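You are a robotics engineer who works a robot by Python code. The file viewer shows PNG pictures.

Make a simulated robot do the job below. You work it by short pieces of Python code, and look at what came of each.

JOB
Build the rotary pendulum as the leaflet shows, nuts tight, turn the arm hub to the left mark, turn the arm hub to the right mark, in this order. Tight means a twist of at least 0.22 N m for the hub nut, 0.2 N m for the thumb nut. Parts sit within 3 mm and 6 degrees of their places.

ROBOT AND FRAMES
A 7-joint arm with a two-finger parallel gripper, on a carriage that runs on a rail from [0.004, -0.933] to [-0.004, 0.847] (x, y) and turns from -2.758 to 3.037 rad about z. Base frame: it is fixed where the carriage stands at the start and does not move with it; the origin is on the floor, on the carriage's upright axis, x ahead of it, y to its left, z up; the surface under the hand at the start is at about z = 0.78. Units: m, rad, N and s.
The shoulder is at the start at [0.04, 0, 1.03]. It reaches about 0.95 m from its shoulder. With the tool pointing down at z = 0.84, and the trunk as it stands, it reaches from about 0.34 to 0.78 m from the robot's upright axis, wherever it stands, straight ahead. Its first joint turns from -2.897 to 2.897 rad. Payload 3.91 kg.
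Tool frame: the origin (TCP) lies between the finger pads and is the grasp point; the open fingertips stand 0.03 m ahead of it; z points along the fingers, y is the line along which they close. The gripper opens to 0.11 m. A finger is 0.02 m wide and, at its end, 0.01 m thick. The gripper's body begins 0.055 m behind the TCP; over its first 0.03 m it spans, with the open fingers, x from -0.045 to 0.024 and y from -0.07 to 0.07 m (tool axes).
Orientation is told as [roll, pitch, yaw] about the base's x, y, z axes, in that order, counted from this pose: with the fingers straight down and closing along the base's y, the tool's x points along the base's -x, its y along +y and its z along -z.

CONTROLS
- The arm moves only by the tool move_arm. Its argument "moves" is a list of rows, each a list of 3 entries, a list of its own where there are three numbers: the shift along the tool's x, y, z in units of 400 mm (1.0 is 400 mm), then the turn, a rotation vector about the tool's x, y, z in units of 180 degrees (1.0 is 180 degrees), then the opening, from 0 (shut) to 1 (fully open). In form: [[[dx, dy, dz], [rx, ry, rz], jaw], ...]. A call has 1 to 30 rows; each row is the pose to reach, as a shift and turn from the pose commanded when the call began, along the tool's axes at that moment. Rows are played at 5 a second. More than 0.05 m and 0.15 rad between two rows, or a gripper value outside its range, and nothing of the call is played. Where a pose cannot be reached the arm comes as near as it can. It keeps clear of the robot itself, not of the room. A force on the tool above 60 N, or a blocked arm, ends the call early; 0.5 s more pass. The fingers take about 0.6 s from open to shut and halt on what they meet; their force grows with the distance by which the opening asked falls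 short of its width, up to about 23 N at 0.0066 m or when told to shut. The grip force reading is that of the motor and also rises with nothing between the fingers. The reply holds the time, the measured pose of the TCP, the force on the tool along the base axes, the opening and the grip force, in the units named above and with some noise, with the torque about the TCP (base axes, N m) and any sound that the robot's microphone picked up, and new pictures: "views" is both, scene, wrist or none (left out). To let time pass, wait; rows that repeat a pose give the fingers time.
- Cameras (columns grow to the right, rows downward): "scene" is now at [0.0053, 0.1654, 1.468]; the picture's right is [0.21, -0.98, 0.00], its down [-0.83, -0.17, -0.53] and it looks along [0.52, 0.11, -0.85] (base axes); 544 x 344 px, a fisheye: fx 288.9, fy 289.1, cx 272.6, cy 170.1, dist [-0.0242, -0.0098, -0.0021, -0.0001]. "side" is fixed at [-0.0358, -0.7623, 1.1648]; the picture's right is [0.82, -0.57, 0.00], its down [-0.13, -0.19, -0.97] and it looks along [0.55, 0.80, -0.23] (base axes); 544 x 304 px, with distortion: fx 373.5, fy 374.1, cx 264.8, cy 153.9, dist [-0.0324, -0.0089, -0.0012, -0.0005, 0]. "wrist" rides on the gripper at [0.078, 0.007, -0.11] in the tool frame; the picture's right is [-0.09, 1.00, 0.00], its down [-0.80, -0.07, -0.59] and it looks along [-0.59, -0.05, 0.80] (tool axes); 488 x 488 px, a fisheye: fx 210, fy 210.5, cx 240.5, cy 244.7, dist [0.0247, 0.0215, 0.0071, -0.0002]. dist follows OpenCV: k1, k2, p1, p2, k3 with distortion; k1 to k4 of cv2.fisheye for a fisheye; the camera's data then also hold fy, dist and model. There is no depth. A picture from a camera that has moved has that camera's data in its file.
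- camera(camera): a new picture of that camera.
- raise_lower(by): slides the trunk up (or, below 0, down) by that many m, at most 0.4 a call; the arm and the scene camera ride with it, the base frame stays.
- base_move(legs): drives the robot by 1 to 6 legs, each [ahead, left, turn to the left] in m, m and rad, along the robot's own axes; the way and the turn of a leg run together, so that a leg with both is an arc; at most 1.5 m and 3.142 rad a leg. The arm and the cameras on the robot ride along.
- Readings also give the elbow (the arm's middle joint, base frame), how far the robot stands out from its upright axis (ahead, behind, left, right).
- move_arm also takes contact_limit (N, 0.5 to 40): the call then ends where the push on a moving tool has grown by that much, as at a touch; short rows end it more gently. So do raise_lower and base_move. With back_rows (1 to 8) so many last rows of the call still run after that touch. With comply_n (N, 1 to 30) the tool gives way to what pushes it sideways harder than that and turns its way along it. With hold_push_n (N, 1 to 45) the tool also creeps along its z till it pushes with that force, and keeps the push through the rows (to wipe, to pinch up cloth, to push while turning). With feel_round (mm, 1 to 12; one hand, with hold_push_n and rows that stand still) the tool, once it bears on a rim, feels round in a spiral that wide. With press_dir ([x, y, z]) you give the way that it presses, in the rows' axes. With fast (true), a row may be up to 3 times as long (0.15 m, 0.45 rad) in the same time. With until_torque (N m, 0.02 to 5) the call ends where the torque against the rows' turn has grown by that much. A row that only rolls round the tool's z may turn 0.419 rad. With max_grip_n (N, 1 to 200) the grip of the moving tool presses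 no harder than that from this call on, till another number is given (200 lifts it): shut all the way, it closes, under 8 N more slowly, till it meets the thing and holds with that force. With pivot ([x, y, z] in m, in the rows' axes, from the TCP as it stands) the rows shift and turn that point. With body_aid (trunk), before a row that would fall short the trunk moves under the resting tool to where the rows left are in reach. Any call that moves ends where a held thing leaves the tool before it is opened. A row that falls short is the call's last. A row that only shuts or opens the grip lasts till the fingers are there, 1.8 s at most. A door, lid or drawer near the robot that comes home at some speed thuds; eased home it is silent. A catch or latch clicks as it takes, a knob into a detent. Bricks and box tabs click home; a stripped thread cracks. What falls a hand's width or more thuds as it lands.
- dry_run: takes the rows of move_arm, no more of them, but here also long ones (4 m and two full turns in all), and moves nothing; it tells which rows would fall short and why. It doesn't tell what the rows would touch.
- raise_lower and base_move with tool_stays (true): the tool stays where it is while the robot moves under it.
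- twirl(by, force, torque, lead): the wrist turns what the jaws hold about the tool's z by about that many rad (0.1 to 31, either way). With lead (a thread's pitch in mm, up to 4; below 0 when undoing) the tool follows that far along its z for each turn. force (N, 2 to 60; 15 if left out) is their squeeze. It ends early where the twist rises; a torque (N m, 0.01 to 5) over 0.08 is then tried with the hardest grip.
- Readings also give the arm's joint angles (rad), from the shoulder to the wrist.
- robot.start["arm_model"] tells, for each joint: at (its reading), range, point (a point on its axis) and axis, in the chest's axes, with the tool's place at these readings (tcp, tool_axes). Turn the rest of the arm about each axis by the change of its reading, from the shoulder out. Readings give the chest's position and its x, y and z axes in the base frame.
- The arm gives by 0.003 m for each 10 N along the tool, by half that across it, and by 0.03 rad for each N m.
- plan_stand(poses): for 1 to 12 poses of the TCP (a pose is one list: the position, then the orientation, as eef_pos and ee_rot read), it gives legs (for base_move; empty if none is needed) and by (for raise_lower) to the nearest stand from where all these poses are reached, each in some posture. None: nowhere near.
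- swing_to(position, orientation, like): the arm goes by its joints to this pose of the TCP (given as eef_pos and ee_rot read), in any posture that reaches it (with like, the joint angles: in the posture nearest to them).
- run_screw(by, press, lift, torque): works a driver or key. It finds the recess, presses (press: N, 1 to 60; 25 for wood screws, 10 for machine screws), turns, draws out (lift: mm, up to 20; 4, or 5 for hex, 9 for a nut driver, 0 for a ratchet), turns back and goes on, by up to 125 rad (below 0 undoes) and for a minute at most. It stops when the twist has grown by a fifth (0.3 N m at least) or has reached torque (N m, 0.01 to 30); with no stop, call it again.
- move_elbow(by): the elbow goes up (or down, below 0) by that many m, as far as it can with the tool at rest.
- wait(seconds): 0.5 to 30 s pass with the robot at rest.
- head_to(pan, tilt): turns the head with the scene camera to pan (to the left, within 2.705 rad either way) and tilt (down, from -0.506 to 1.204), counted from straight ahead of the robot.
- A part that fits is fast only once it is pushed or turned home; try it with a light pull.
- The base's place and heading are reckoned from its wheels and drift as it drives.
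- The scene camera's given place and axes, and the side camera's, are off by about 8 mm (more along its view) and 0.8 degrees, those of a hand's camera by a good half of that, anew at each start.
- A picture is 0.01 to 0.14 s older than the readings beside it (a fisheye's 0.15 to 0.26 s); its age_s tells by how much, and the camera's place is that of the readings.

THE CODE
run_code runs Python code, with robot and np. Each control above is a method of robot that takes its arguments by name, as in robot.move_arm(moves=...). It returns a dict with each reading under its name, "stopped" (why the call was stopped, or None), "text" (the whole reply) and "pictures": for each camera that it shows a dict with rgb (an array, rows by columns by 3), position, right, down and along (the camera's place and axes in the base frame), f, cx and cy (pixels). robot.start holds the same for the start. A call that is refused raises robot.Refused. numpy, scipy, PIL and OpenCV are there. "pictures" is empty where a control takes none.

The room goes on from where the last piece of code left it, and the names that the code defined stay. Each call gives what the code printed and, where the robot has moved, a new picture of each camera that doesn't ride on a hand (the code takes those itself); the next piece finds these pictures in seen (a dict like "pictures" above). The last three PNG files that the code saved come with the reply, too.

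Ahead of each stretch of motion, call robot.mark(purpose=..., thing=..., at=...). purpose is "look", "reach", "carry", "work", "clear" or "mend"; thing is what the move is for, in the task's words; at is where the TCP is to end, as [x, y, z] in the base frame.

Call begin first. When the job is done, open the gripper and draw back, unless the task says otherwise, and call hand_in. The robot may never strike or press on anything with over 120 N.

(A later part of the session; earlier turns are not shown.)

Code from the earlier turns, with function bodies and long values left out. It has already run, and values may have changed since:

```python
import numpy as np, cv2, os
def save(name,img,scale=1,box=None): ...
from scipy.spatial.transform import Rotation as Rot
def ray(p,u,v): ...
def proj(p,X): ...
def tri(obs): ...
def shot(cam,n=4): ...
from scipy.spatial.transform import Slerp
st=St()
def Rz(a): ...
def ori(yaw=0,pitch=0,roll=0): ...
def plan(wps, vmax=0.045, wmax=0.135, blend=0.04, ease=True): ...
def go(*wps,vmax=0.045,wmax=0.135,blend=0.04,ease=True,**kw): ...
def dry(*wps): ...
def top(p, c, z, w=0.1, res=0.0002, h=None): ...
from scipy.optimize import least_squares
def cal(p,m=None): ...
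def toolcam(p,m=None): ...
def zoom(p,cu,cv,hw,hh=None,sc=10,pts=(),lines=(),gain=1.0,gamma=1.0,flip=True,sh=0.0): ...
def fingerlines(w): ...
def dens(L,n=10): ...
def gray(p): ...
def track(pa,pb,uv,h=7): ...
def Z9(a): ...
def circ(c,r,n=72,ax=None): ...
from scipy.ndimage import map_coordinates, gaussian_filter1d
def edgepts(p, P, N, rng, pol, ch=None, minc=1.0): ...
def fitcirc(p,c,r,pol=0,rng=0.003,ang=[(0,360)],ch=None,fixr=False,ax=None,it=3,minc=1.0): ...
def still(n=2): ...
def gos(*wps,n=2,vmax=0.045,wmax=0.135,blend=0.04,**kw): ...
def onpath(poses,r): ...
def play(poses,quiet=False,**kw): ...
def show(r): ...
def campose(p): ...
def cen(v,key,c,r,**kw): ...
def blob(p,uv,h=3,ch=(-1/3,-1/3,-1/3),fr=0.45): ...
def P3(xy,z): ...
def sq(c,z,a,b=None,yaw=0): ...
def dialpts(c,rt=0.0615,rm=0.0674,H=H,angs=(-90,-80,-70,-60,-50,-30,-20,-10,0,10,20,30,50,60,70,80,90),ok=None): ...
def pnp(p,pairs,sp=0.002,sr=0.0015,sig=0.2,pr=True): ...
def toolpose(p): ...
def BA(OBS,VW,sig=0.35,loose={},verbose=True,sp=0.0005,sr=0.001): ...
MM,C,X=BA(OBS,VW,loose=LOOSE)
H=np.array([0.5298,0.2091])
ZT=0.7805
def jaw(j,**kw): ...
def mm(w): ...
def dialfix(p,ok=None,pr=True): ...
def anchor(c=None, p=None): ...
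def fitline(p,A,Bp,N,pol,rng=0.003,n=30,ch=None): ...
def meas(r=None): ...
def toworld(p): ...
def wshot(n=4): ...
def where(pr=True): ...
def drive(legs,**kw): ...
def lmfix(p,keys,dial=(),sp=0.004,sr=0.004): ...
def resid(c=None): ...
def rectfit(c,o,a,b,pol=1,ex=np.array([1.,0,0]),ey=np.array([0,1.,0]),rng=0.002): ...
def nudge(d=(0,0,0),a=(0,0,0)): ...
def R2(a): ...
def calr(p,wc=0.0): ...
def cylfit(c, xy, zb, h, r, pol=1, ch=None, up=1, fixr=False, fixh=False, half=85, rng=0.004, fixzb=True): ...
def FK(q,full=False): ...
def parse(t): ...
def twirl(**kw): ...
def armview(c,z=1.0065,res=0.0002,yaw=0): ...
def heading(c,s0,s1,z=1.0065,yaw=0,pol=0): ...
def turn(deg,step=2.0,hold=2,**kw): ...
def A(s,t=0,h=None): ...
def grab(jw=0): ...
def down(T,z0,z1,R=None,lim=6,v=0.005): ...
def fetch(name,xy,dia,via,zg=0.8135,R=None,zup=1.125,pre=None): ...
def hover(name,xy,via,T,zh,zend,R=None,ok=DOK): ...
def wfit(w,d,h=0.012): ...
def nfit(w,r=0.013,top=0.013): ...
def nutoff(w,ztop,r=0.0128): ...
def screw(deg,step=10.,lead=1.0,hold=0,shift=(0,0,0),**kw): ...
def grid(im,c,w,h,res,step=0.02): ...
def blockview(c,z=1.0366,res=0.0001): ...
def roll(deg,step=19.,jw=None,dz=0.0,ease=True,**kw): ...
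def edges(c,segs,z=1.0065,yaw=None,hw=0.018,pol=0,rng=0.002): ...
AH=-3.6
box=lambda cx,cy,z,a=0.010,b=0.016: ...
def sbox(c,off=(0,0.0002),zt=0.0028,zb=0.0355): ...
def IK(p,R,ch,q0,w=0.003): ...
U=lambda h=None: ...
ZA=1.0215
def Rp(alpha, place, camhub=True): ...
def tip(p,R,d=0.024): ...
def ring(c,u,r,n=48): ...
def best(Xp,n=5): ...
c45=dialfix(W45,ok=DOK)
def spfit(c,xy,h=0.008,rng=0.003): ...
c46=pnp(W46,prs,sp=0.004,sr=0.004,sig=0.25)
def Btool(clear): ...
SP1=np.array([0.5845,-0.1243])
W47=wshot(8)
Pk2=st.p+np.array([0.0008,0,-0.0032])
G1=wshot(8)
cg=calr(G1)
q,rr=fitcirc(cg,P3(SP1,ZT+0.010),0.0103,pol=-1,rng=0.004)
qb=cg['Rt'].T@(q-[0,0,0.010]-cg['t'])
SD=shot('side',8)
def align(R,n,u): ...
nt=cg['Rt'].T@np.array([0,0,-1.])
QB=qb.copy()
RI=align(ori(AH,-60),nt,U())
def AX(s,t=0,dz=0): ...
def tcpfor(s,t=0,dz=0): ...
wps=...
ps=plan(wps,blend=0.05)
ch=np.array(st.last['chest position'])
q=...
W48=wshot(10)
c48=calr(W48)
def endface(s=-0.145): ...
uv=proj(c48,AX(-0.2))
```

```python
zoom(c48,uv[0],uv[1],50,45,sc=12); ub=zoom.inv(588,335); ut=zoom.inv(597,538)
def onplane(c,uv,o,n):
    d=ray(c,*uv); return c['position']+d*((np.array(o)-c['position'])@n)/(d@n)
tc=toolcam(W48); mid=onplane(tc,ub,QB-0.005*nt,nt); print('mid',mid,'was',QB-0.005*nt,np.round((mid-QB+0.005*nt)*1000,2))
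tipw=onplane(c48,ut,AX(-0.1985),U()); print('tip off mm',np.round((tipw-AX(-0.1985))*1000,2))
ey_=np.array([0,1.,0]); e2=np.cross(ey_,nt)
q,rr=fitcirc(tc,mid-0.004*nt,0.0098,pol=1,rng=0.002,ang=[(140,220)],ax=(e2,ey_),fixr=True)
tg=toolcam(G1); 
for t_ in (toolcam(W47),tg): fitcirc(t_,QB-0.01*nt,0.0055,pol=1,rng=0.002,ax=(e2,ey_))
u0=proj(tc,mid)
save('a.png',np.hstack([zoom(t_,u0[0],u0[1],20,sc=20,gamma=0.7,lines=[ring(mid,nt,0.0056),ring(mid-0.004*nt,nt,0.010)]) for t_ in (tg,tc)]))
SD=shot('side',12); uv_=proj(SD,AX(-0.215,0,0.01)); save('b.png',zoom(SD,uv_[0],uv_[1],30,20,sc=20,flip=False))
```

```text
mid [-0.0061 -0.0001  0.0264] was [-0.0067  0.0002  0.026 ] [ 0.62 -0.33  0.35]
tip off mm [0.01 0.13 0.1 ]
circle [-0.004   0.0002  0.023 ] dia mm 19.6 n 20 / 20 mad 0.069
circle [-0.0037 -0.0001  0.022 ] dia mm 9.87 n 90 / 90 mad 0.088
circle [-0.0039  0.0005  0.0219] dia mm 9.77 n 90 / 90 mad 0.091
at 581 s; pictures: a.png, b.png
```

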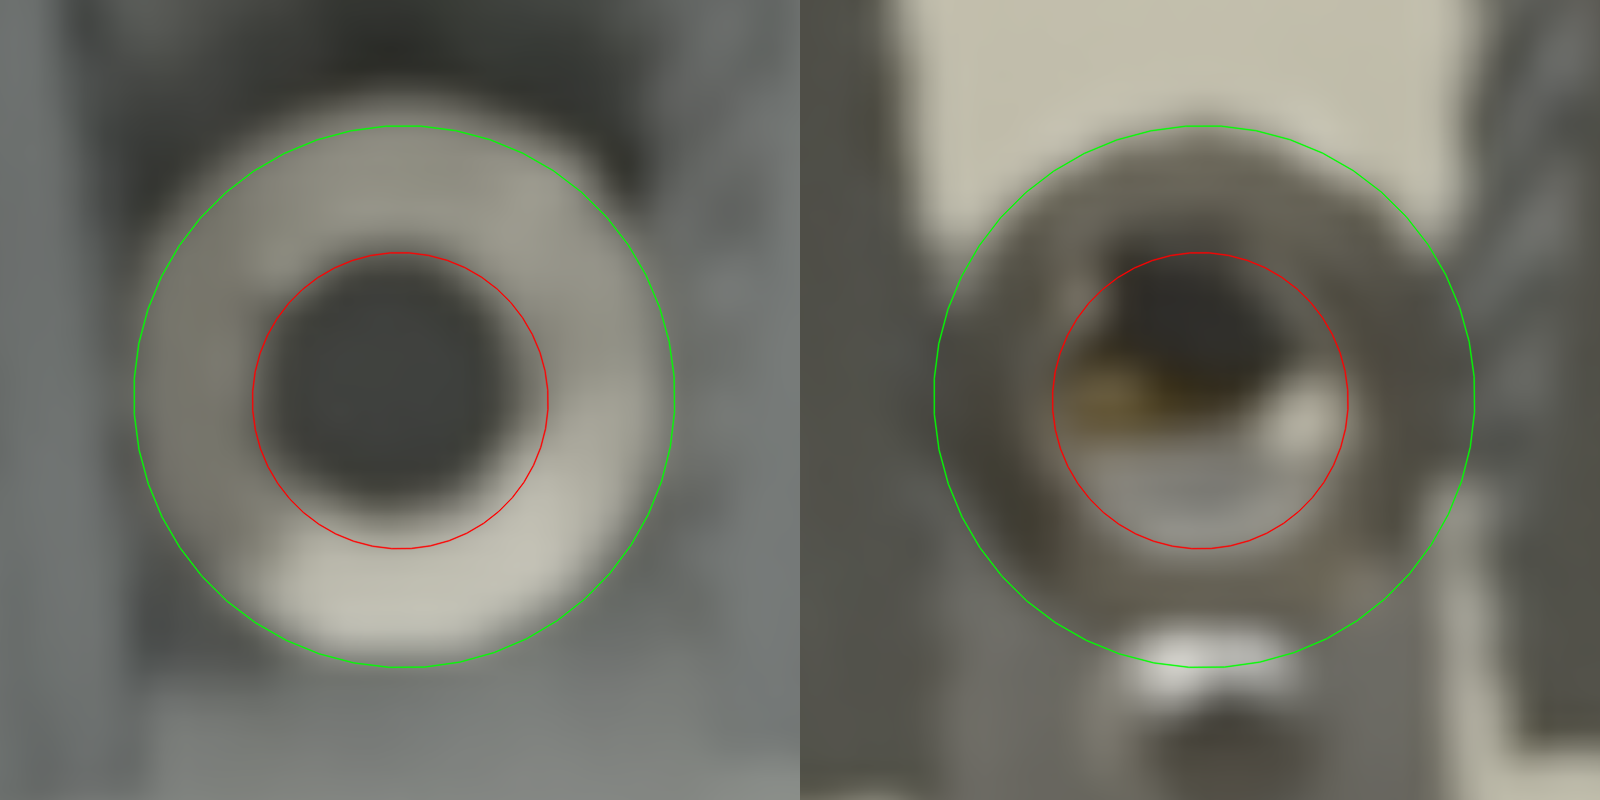

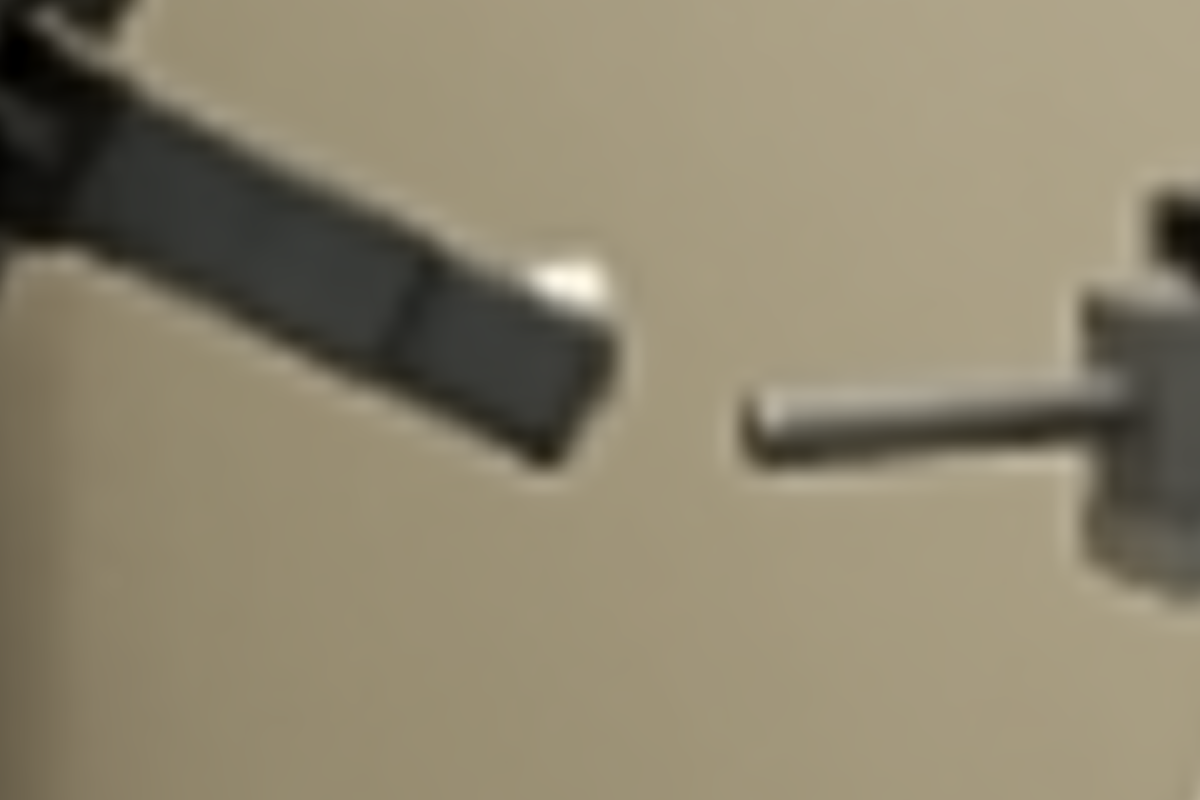

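```python
QB=QB+np.array([0.3,-0.1,0.17])*1e-3
nudge((0,1.6,-3.4))
r=gos((tcpfor(-0.216),None,None),(tcpfor(-0.204),None,None),vmax=0.012,blend=0.008); resid()
W49=wshot(10); c49=calr(W49)
REF=c48
PTS=[(AX(-0.145,0.018,-0.019),4),(AX(-0.145,-0.018,-0.019),4),(np.array([0.45,0.289,0.955]),5),(np.array([0.45,0.129,0.955]),5),(X['Lcap'],5),(X['Lblue'],5),(X['Ln8a'],6),(np.array([0.4085,0.1,0.788]),8),(np.array([0.505,0.209,0.90]),9)]
def match(ref,c,Xp,h,sr=4):
    # patch facing the reference camera at Xp, found in picture c; returns its pixel there
    n=Xp-ref['position']; d=np.linalg.norm(n); n/=d; a=np.cross(n,ref['down']); a/=np.linalg.norm(a); b=np.cross(n,a); s=np.arange(-h,h+.01,0.5)*d/210
    P=Xp+s[None,:,None]*a+s[:,None,None]*b
    def samp(cam,off=(0,0)):
        uv=proj(cam,P); v=np.stack([map_coordinates(np.asarray(cam['rgb'],np.float32)[...,k],[uv[...,1]+off[1],uv[...,0]+off[0]],order=1) for k in range(3)],-1); v=v-v.mean((0,1)); return (v/np.sqrt((v**2).sum())).ravel()
    T=samp(ref); g=[(np.sum((samp(c,(i,j))-T)**2),i,j) for i in range(-sr,sr+1) for j in range(-sr,sr+1)]; _,i,j=min(g)
    s_=least_squares(lambda o:samp(c,o)-T,[i+.01,j+.01],diff_step=None,x_scale=1,jac='3-point',max_nfev=20)
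    return proj(c,Xp)+s_.x,1-s_.cost
def reg(w,ref=None,pts=None):
    ref=REF if ref is None else ref; c=calr(w); prs=[]
    for Xp,h in (PTS if pts is None else pts):
        q,sc=match(ref,c,np.array(Xp,float),h)
        if sc>0.85: prs.append((np.array(Xp,float),q))
        else: print('   skip',np.round(Xp,3),round(sc,2))
    c=pnp(w,prs,sp=0.002,sr=0.002,sig=0.2); print('  ',[np.round(proj(c,a)-b,1).tolist() for a,b in prs]); return c
def axerr(c,Q=None,n=None):
    Q=QB if Q is None else Q; n=nt if n is None else n
    P=c['t']+c['Rt']@Q; M=Rz(np.radians(AH)); d=M.T@(P-P3(H,ZA)); a=M.T@(c['Rt']@n)
    print('part front: s %.1f  t %.2f  dz %.2f mm; axis yaw %.2f pitch(up) %.2f deg'%(d[0]*1000,d[1]*1000,d[2]*1000,np.degrees(a[1]),np.degrees(a[2]))); return d
axerr(c49); c49=reg(W49); d=axerr(c49)
def boreview(c,name='a.png'):
    uv=proj(c,AX(-0.2)); save(name,zoom(c,uv[0],uv[1]-8,30,30,sc=16,gamma=0.7,lines=[ring(AX(-0.1985),U(),0.005),ring(c['t']+c['Rt']@(QB-0.005*nt),c['Rt']@nt,0.0053)]+endface()))
boreview(c49)
```

```text
t 581.9 pos [0.2974, 0.2227, 1.0294] rpy [  0.06 -60.45  -4.07] F [-0.2, -0.9, 0.4] T [-0.03, -0.05, 0.0] w 0.0186 g 22.6 | stopped: None
    ['mean force: [0.64, 0.59, -0.03]']
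    meas-cmd mm [ 2.07 -1.03  0.52] deg [ 0.02 -0.06 -0.39] q [-0.473, 0.417, 1.033, 2.225, -1.492, 1.428, 2.428]
   resid [ 1.58 -0.28  0.41 -0.03 -0.07 -0.4 ]
part front: s -202.4  t -0.40  dz 0.44 mm; axis yaw -0.40 pitch(up) 0.07 deg
   skip [0.386 0.236 1.003] 0.83
   skip [0.384 0.2   1.003] 0.7
pnp tcp [0.2953 0.2242 1.0289] vs cam [-1.07 -0.   -0.3 ] vs eef [-2.06  1.5  -0.52] vs cmd [ 0.02  0.46 -0.  ] rot [ 0.   -0.02 -0.05] rms 0.08
   [[0.0, -0.1], [-0.1, 0.2], [0.0, 0.0], [-0.1, 0.1], [-0.1, -0.0], [0.0, 0.0], [0.1, -0.1]]
part front: s -204.0  t 0.20  dz 0.05 mm; axis yaw -0.47 pitch(up) 0.10 deg
at 582 s; pictures: scene, side, a.png
```

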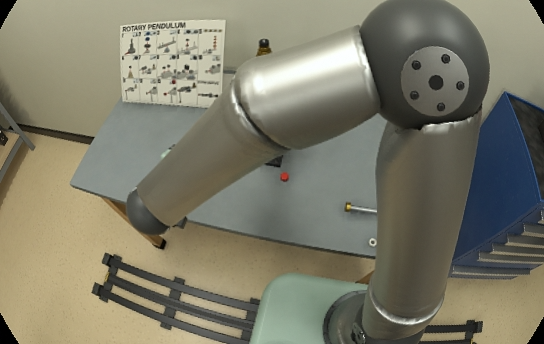

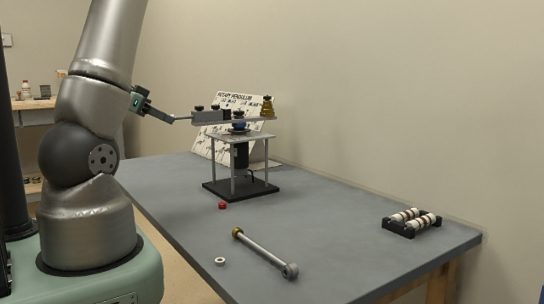

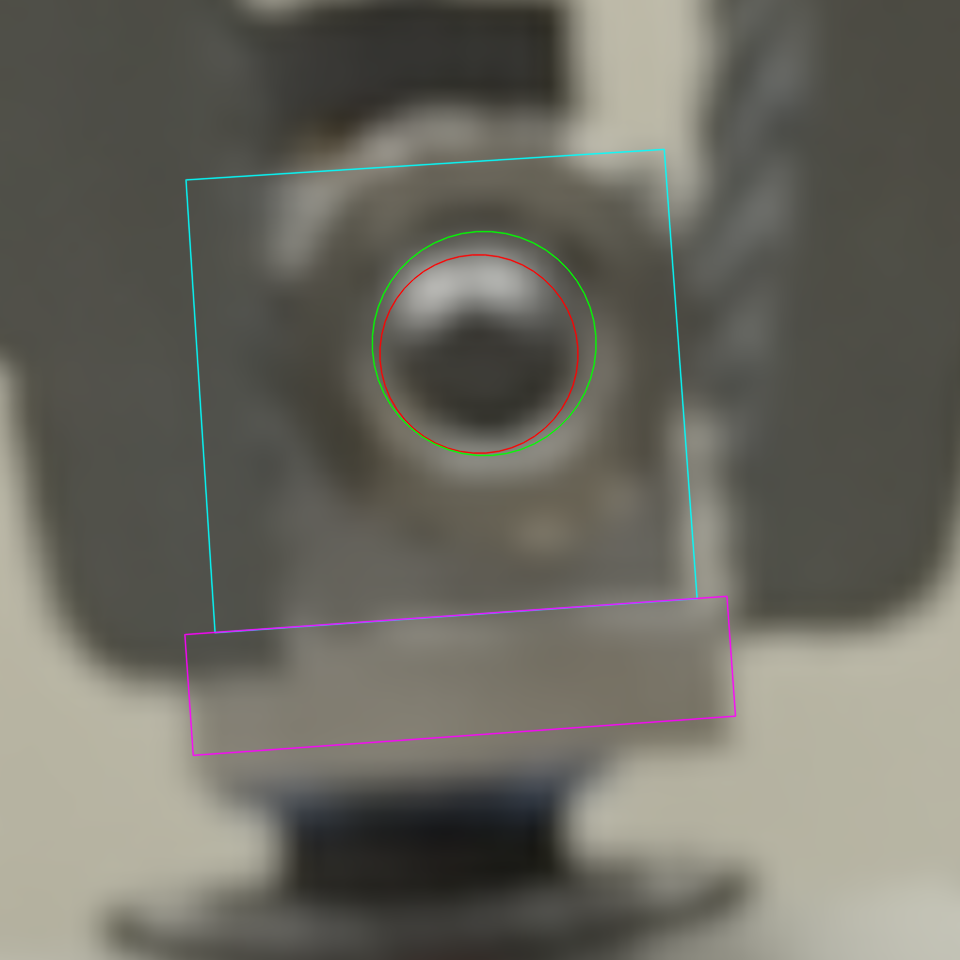

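```python
nudge((0,0.2,0))
r=go((tcpfor(-0.1435),None,None),vmax=0.005,ease=False,contact_limit=6)
W50=wshot(6); c50=reg(W50,pts=PTS[2:]); d=axerr(c50); boreview(c50)
SD=shot('side',8); uv_=proj(SD,AX(-0.16,0,0.0)); save('b.png',zoom(SD,uv_[0],uv_[1],30,20,sc=20,flip=False))
```

```text
t 585.3 pos [0.3515, 0.2188, 1.0289] rpy [  0.34 -60.5   -4.13] F [-0.4, 0.0, -1.7] T [0.0, 0.08, 0.04] w 0.0186 g 23.1 | stopped: stopped in row 13: the force on the tool changed by as much as was asked; the commanded pose now lies on the row's line, as far along as the tool got
    meas-cmd mm [-0.03 -1.41  0.02] deg [ 0.16 -0.13 -0.2 ] q [-0.374, 0.429, 0.995, 2.192, -1.587, 1.34, 2.361]
pnp tcp [0.3517 0.2203 1.0291] vs cam [-0.91  0.35 -0.94] vs eef [0.15 1.47 0.18] vs cmd [0.13 0.05 0.2 ] rot [-0.02 -0.12 -0.  ] rms 0.2
   [[0.4, -0.0], [-0.2, -0.1], [-0.0, 0.0], [0.0, 0.0], [-0.1, 0.0], [0.0, 0.6], [-0.0, -0.2]]
part front: s -147.5  t -0.07  dz 0.29 mm; axis yaw -0.27 pitch(up) 0.15 deg
at 585 s; pictures: scene, side, a.png, b.png
```

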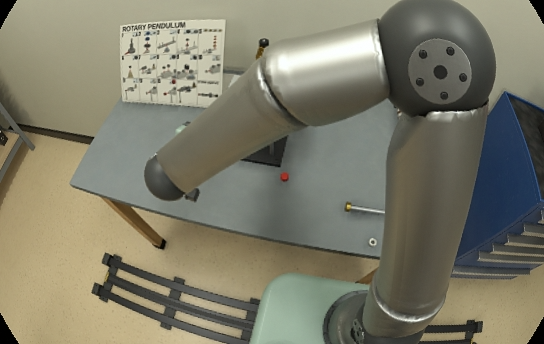

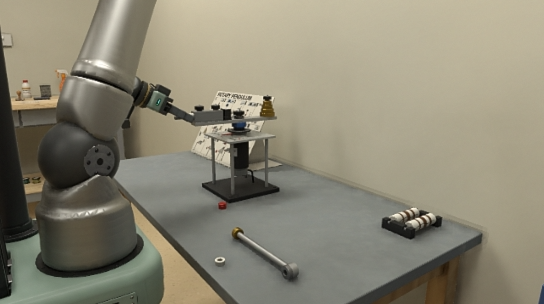

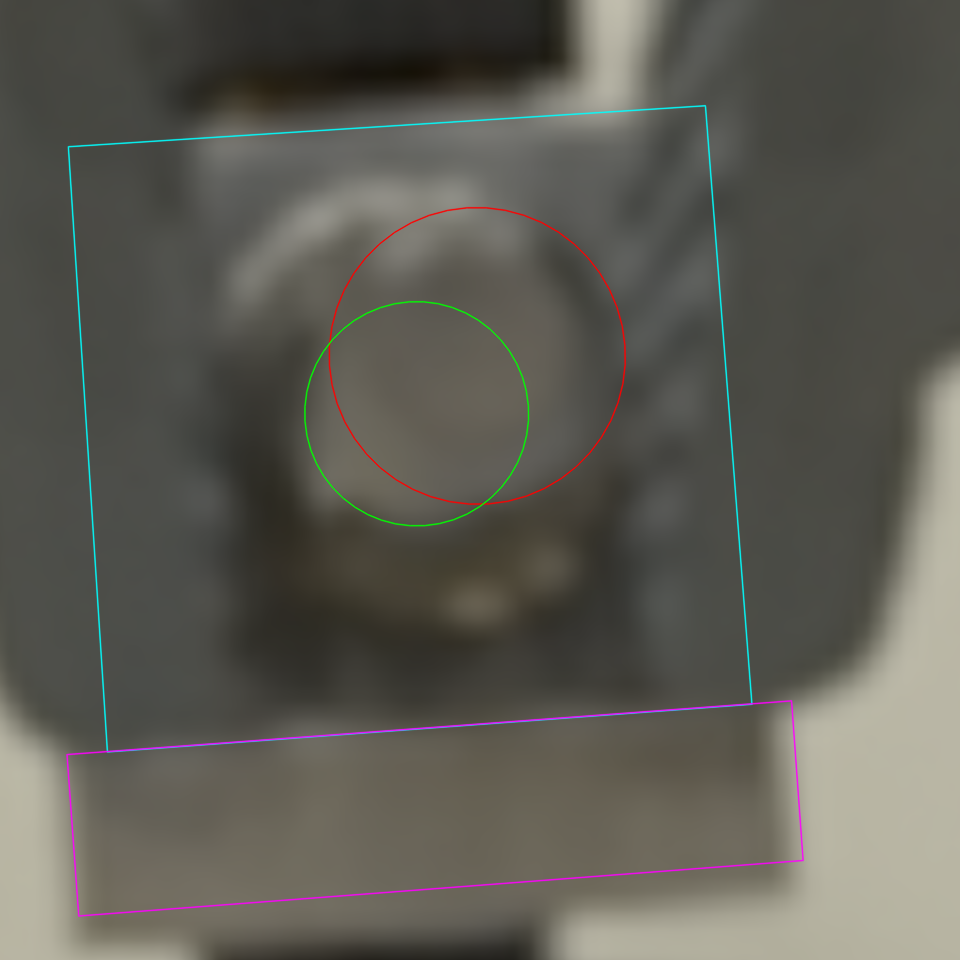

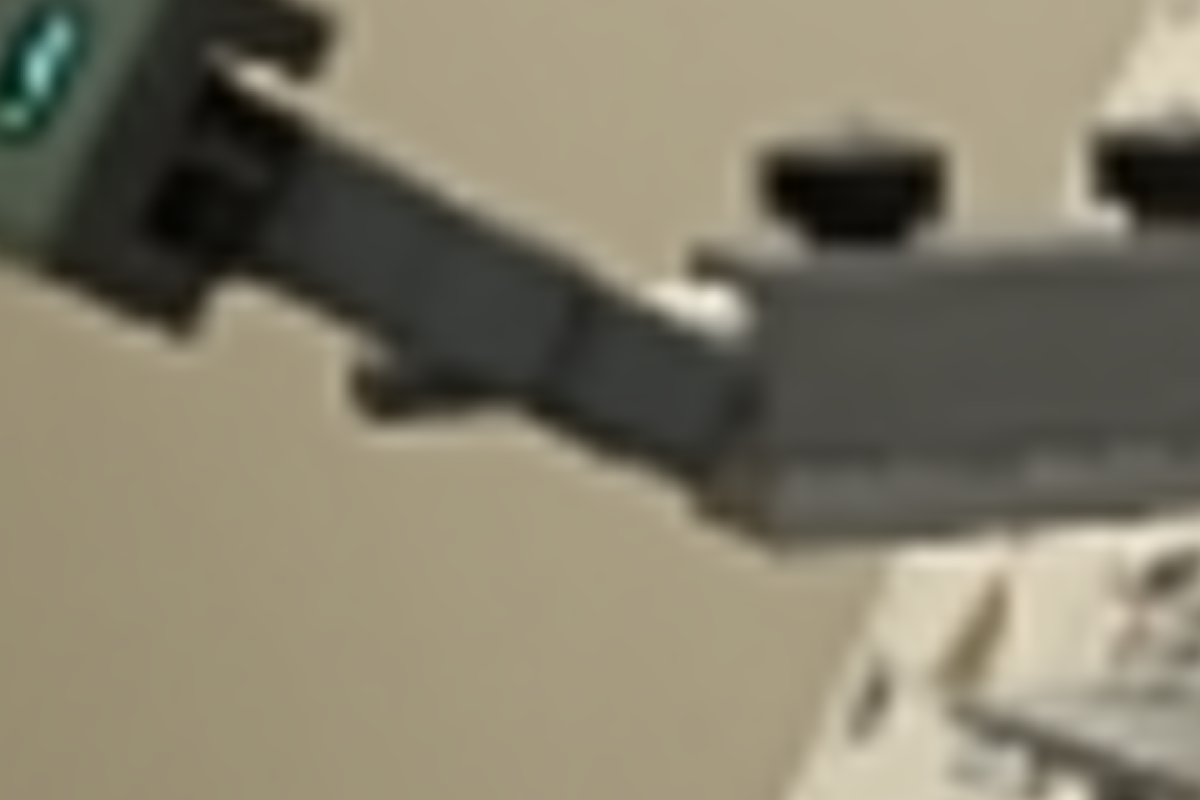

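```python
# cabinet: top front-left corner and the edge below it, from the 2x rotated pictures
print('cab top back-left',tri([(c45,*R2((914,341))),(c46,*R2((844,331)))]), tri([(c45,*R2((914,341))),(c46,*R2((844,331))),(c48,*R2((839,524)))]))
im=grid(top(c46,[0.55,-0.5],1.0,0.8,0.001,0.9),[0.55,-0.5],0.8,0.9,0.001,0.1); save('b.png',im)
im=np.vstack([grid(top(c,[0.355,-0.185],0.7935,0.26,0.00016,0.06),[0.355,-0.185],0.26,0.06,0.00016,0.01) for c in (c45,c46,c48)]); save('a.png',im)
SC=shot('scene',4); save('c.png',SC['rgb'],2)
```

```text
cab top back-left (array([ 0.8193, -0.6479,  0.9717]), array([0.0005, 0.0005])) (array([ 0.8215, -0.6495,  0.9701]), array([0.0016, 0.0013, 0.0027]))
at 585 s; pictures: b.png, a.png, c.png
```

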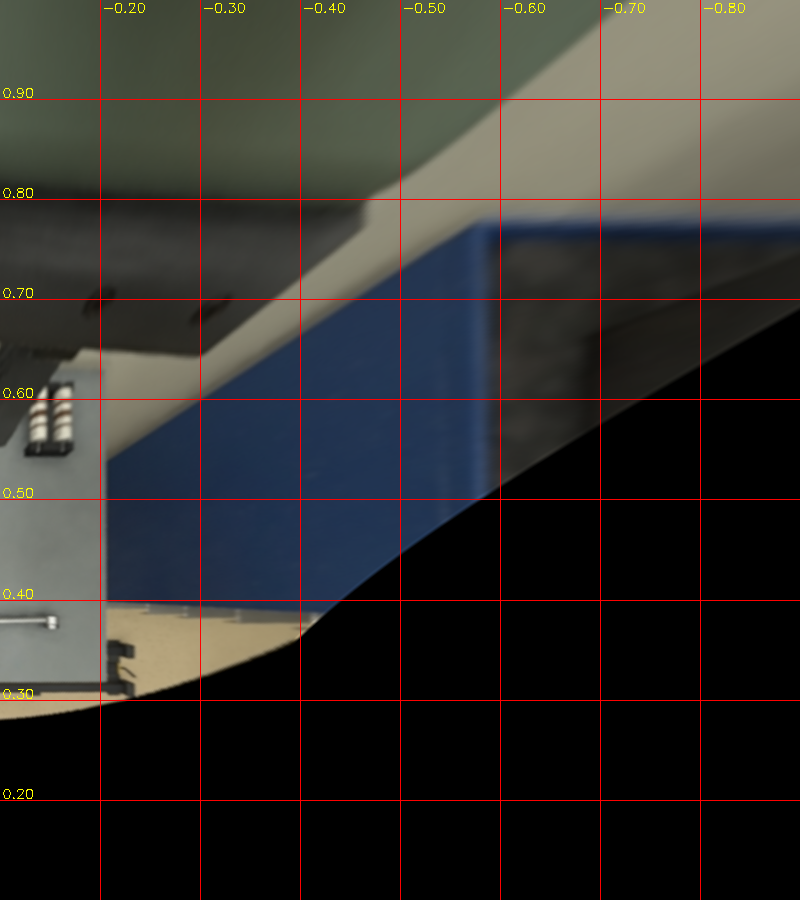

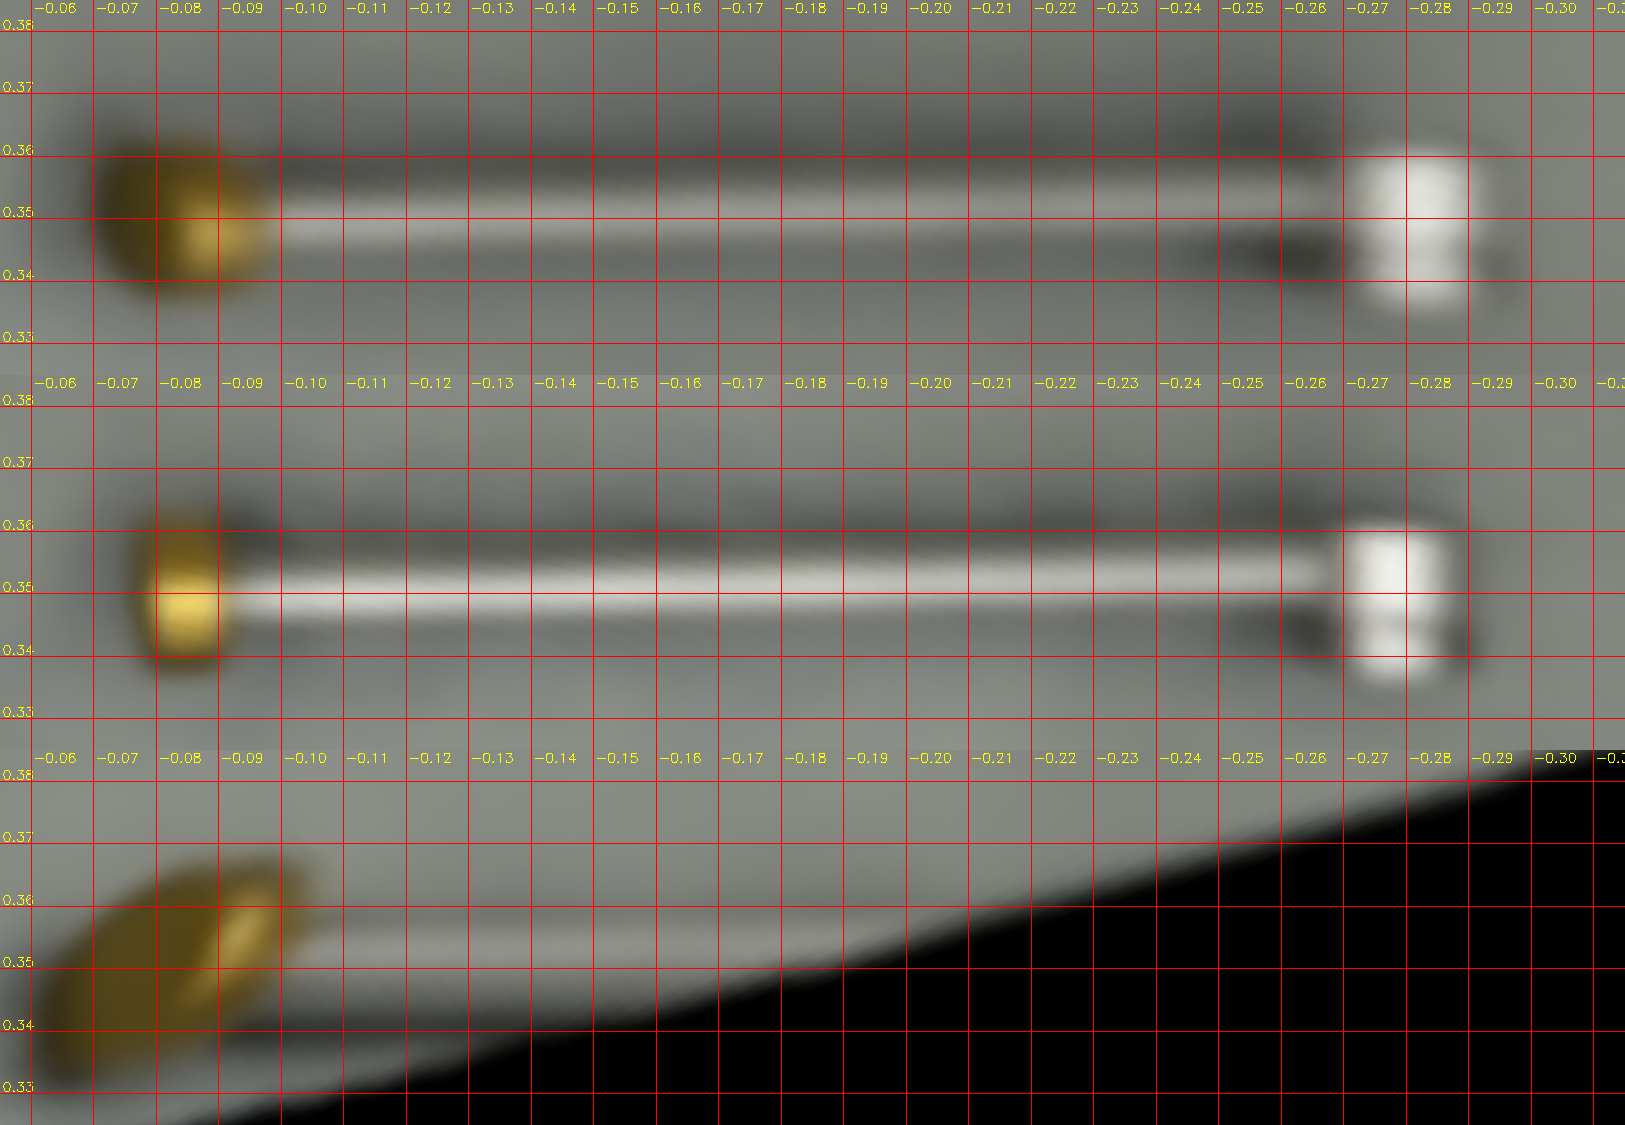

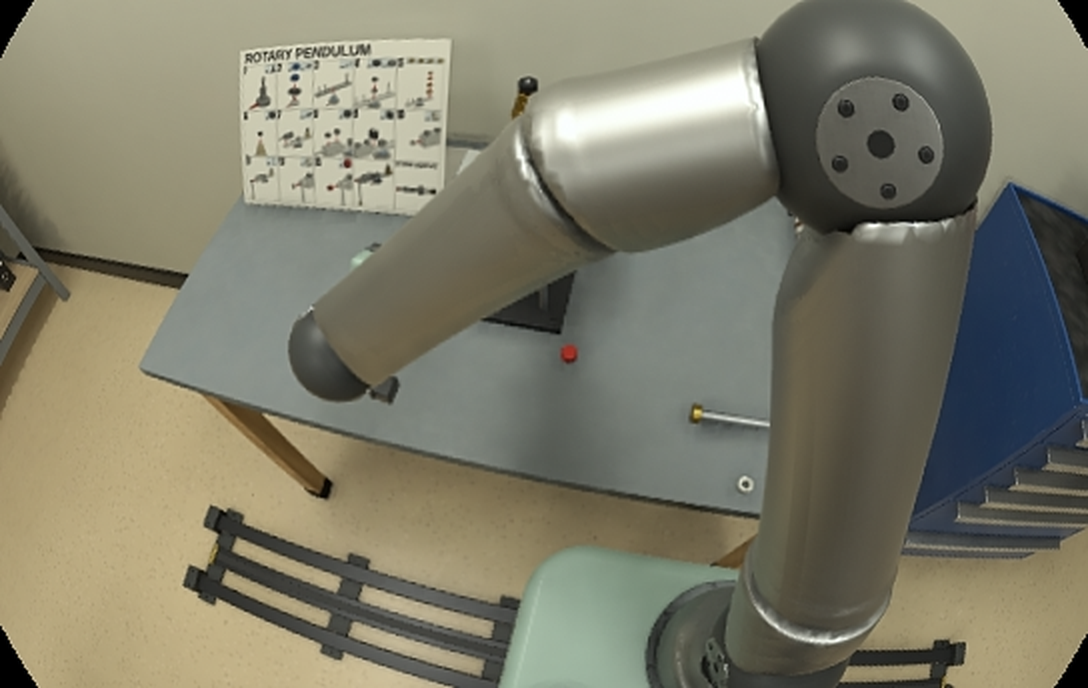

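```python
HC=np.array([0.3548,-0.2740,ZT+0.013]); RZp=Rz(np.radians(1.3)); rdir=RZp@[0,1.,0]; bdir=RZp@[1.,0,0]
RPP=RZp@Rp(45,0); DG=0.068
Gp=HC+DG*rdir; PP=Gp-0.026*RPP[:,2]; print(PP)
up=st.p-0.045*st.R[:,2]+[0,0,0.025]
Rmid=Slerp([0,1],Rot.from_matrix([st.R,RPP]))(0.5).as_matrix()
wps=[(up,None,mm(33)),(np.array([0.41,0.0,1.04]),ori(-40,-15,10),None),(PP+[0,-0.015,0.085],RPP,mm(30)),(PP,None,None)]
ps=plan(wps,blend=0.05); print(len(ps))
dry(*ps)
ch=np.array(st.last['chest position']); q=np.array(st.last['joint angles'])
for p,R,j in ps:
    q,e=IK(p,R,ch,q,w=0.0003); print(np.round(p,3),np.round(q,2),round(e*1000,1))
```

```text
[ 0.3537 -0.2244  0.8119]
29
every row is in reach
[0.335 0.221 1.049] [-0.38  0.36  1.02  2.19 -1.51  1.33  2.32] 0.0
[0.323 0.208 1.069] [-0.29  0.26  1.09  2.21 -1.42  1.28  2.27] 0.0
[0.329 0.186 1.07 ] [-0.23  0.15  1.06  2.22 -1.27  1.12  2.22] 0.0
[0.342 0.155 1.065] [-0.19  0.04  0.95  2.24 -1.11  0.95  2.13] 0.0
[0.355 0.125 1.06 ] [-0.12 -0.04  0.87  2.26 -0.95  0.81  1.99] 0.0
[0.369 0.094 1.055] [-0.06 -0.08  0.78  2.27 -0.75  0.72  1.82] 0.0
[0.382 0.063 1.05 ] [-0.   -0.09  0.69  2.27 -0.56  0.68  1.61] 0.0
[0.395 0.032 1.045] [ 0.05 -0.09  0.61  2.25 -0.37  0.67  1.42] 0.0
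[0.402 0.002 1.036] [ 0.1  -0.07  0.54  2.24 -0.2   0.69  1.25] 0.0
[ 0.403 -0.013  1.03 ] [ 0.08 -0.09  0.45  2.3  -0.13  0.6   1.03] 0.0
[ 0.403 -0.027  1.023] [-0.37 -0.11 -0.04  2.35 -0.13  0.52  0.86] 0.0
[ 0.4   -0.041  1.015] [-0.65 -0.14 -0.37  2.41 -0.1   0.44  0.66] 0.0
[ 0.397 -0.055  1.007] [-0.9  -0.18 -0.68  2.46 -0.07  0.37  0.45] 0.0
[ 0.394 -0.069  0.999] [-1.1  -0.24 -0.93  2.49 -0.06  0.31  0.24] 0.0
[ 0.39  -0.083  0.99 ] [-1.25 -0.32 -1.13  2.52 -0.07  0.28  0.06] 0.0
[ 0.387 -0.097  0.982] [-1.32 -0.39 -1.27  2.54 -0.04  0.27 -0.19] 0.0
[ 0.384 -0.111  0.974] [-1.37 -0.49 -1.38  2.54 -0.1   0.28 -0.34] 0.0
[ 0.381 -0.125  0.965] [-1.39 -0.59 -1.47  2.53 -0.15  0.32 -0.5 ] 0.0
[ 0.377 -0.139  0.957] [-1.4  -0.67 -1.54  2.52 -0.16  0.37 -0.69] 0.0
[ 0.374 -0.153  0.948] [-1.41 -0.75 -1.6   2.49 -0.2   0.44 -0.84] 0.0
[ 0.371 -0.167  0.94 ] [-1.41 -0.84 -1.64  2.45 -0.26  0.52 -0.96] 0.0
[ 0.367 -0.181  0.932] [-1.42 -0.9  -1.68  2.41 -0.29  0.61 -1.11] 0.0
[ 0.364 -0.195  0.923] [-1.42 -0.97 -1.72  2.36 -0.32  0.7  -1.24] 0.0
[ 0.361 -0.208  0.915] [-1.43 -1.03 -1.74  2.32 -0.36  0.79 -1.36] 0.0
[ 0.358 -0.218  0.905] [-1.46 -1.06 -1.78  2.27 -0.37  0.87 -1.5 ] 0.0
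[ 0.356 -0.226  0.894] [-1.49 -1.09 -1.82  2.23 -0.39  0.94 -1.62] 0.0
[ 0.354 -0.233  0.861] [-1.52 -1.12 -1.91  2.22 -0.43  0.91 -1.69] 0.0
[ 0.354 -0.227  0.829] [-1.58 -1.14 -2.01  2.22 -0.44  0.83 -1.73] 0.0
[ 0.354 -0.224  0.812] [-1.62 -1.13 -2.07  2.21 -0.42  0.78 -1.78] 0.0
at 585 s; pictures: scene, side
```

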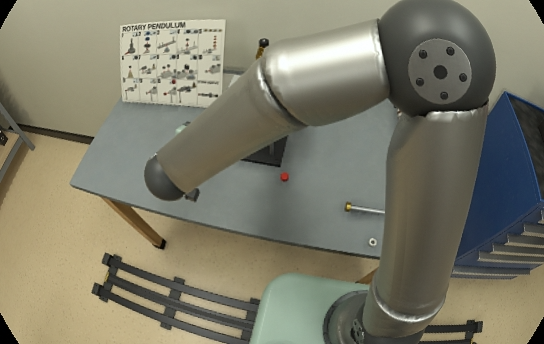

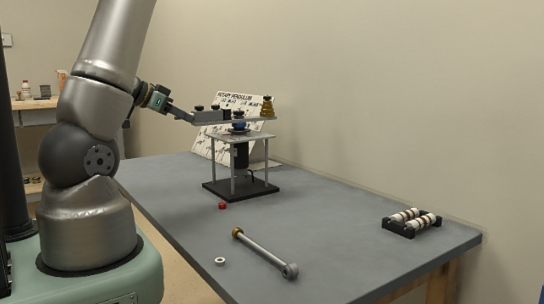

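```python
def chk(ps,q=None,step=1):
    ch=np.array(st.last['chest position']); q=np.array(st.last['joint angles']) if q is None else q
    for i,(p,R,j) in enumerate(ps):
        q,e=IK(p,R,ch,q,w=0.0001)
        if i%step==0 or i==len(ps)-1: print(np.round(p,3),np.round(q,2),round(e*1000,1))
    return q
wps=[(up,None,mm(33)),(np.array([0.40,0.10,1.08]),ori(15,-35),None),(np.array([0.47,-0.06,1.01]),ori(50,-22),None),(PP+[0,-0.015,0.085],RPP,mm(30)),(PP,None,None)]
ps=plan(wps,blend=0.06); print(len(ps))
dry(*ps); qq=chk(ps)
```

```text
20
every row is in reach
[0.335 0.221 1.049] [-0.37  0.36  1.03  2.19 -1.51  1.33  2.32] 0.0
[0.327 0.207 1.072] [-0.22  0.27  1.16  2.21 -1.44  1.27  2.24] 0.0
[0.339 0.186 1.077] [-0.1   0.06  1.11  2.25 -1.28  0.94  2.02] 0.0
[0.359 0.158 1.078] [-0.03 -0.09  0.96  2.27 -1.06  0.64  1.69] 0.0
[0.379 0.129 1.078] [-0.02 -0.14  0.78  2.27 -0.73  0.48  1.21] 0.0
[0.397 0.099 1.074] [-0.03 -0.14  0.62  2.26 -0.35  0.45  0.68] 0.0
[0.414 0.067 1.065] [-0.17 -0.11  0.35  2.27 -0.11  0.42  0.23] 0.0
[0.429 0.035 1.051] [-0.16 -0.08  0.22  2.27  0.15  0.44 -0.25] 0.0
[0.443 0.002 1.037] [-0.12 -0.03  0.13  2.25  0.34  0.5  -0.64] 0.0
[ 0.455 -0.03   1.023] [-0.07  0.03  0.08  2.21  0.43  0.58 -0.94] 0.0
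[ 0.457 -0.061  1.007] [-0.    0.08  0.04  2.19  0.47  0.66 -1.18] 0.0
[ 0.449 -0.091  0.99 ] [ 0.1   0.11  0.01  2.23  0.65  0.7  -1.56] 0.0
[ 0.431 -0.119  0.972] [ 0.23  0.15  0.02  2.27  0.76  0.77 -1.89] 0.0
[ 0.413 -0.148  0.954] [ 0.34  0.2   0.    2.29  0.81  0.86 -2.16] 0.0
[ 0.394 -0.177  0.936] [ 0.47  0.28  0.02  2.29  0.79  0.95 -2.38] 0.0
[ 0.376 -0.205  0.918] [ 0.63  0.37  0.08  2.26  0.72  1.02 -2.55] 0.0
[ 0.363 -0.224  0.897] [ 0.8   0.47  0.2   2.22  0.62  1.04 -2.64] 0.0
[ 0.354 -0.233  0.861] [ 0.83  0.57  0.21  2.22  0.6   0.99 -2.71] 0.0
[ 0.354 -0.227  0.829] [ 0.79  0.64  0.17  2.22  0.64  0.92 -2.78] 0.0
[ 0.354 -0.224  0.812] [ 0.75  0.69  0.13  2.21  0.68  0.9  -2.83] 0.0
at 585 s; pictures: scene, side
```

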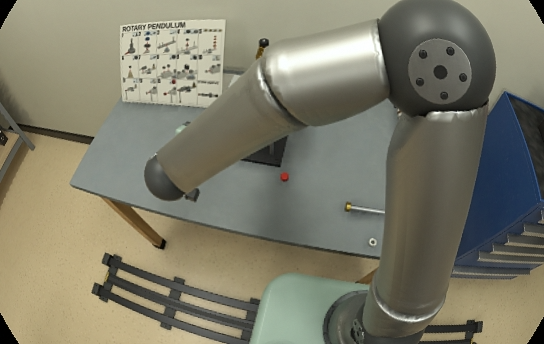

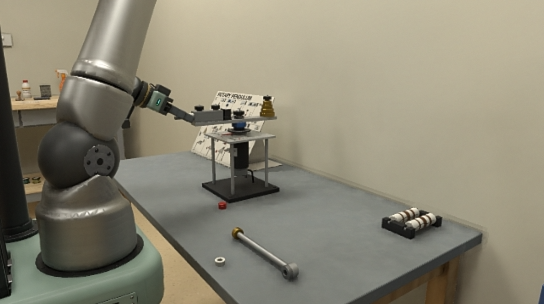

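```python
robot.mark(purpose='clear',thing='spacer',at=[float(v) for v in up])
jaw(mm(32),quiet=True)
robot.mark(purpose='reach',thing='pendulum',at=[float(v) for v in PP])
wps[-1]=(PP+[0,0,0.003],None,None)
r=gos(*wps,blend=0.06,n=2); resid()
W51=wshot(8); c51=calr(W51)
save('a.png',np.rot90(W51['rgb'],2),2)
def hubl(Hc,b,r_): 
    return [ring(Hc+b*d,b,0.013) for d in (0.007,-0.0075,-0.015)]+[[Hc+r_*0.013+sg*0.0055*b,Hc+r_*0.18+sg*0.0055*b] for sg in (1,-1)]
uv=proj(c51,HC+0.02*rdir); save('b.png',zoom(c51,uv[0],uv[1],70,70,sc=8,gamma=0.8,lines=hubl(HC,bdir,rdir)))
SD=shot('side',8); uv_=proj(SD,AX(-0.16,0,0.0)); save('c.png',zoom(SD,uv_[0],uv_[1],30,20,sc=20,flip=False))
```

```text
t 590.4 pos [0.3544, -0.2237, 0.8131] rpy [ -0.57 -44.98  91.5 ] F [-0.3, 0.3, 0.0] T [0.0, 0.01, 0.0] w 0.0309 g 0.1 | stopped: None
    ['mean force: [0.34, 0.15, -0.48]']
    meas-cmd mm [ 0.73  0.7  -1.78] deg [-0.01 -0.41 -0.2 ] q [0.552, 0.684, -0.086, 2.218, 0.819, 0.979, -2.957]
   resid [ 1.05 -0.1  -1.86 -0.08 -0.44 -0.2 ]
at 590 s; pictures: scene, side, a.png, b.png, c.png
```

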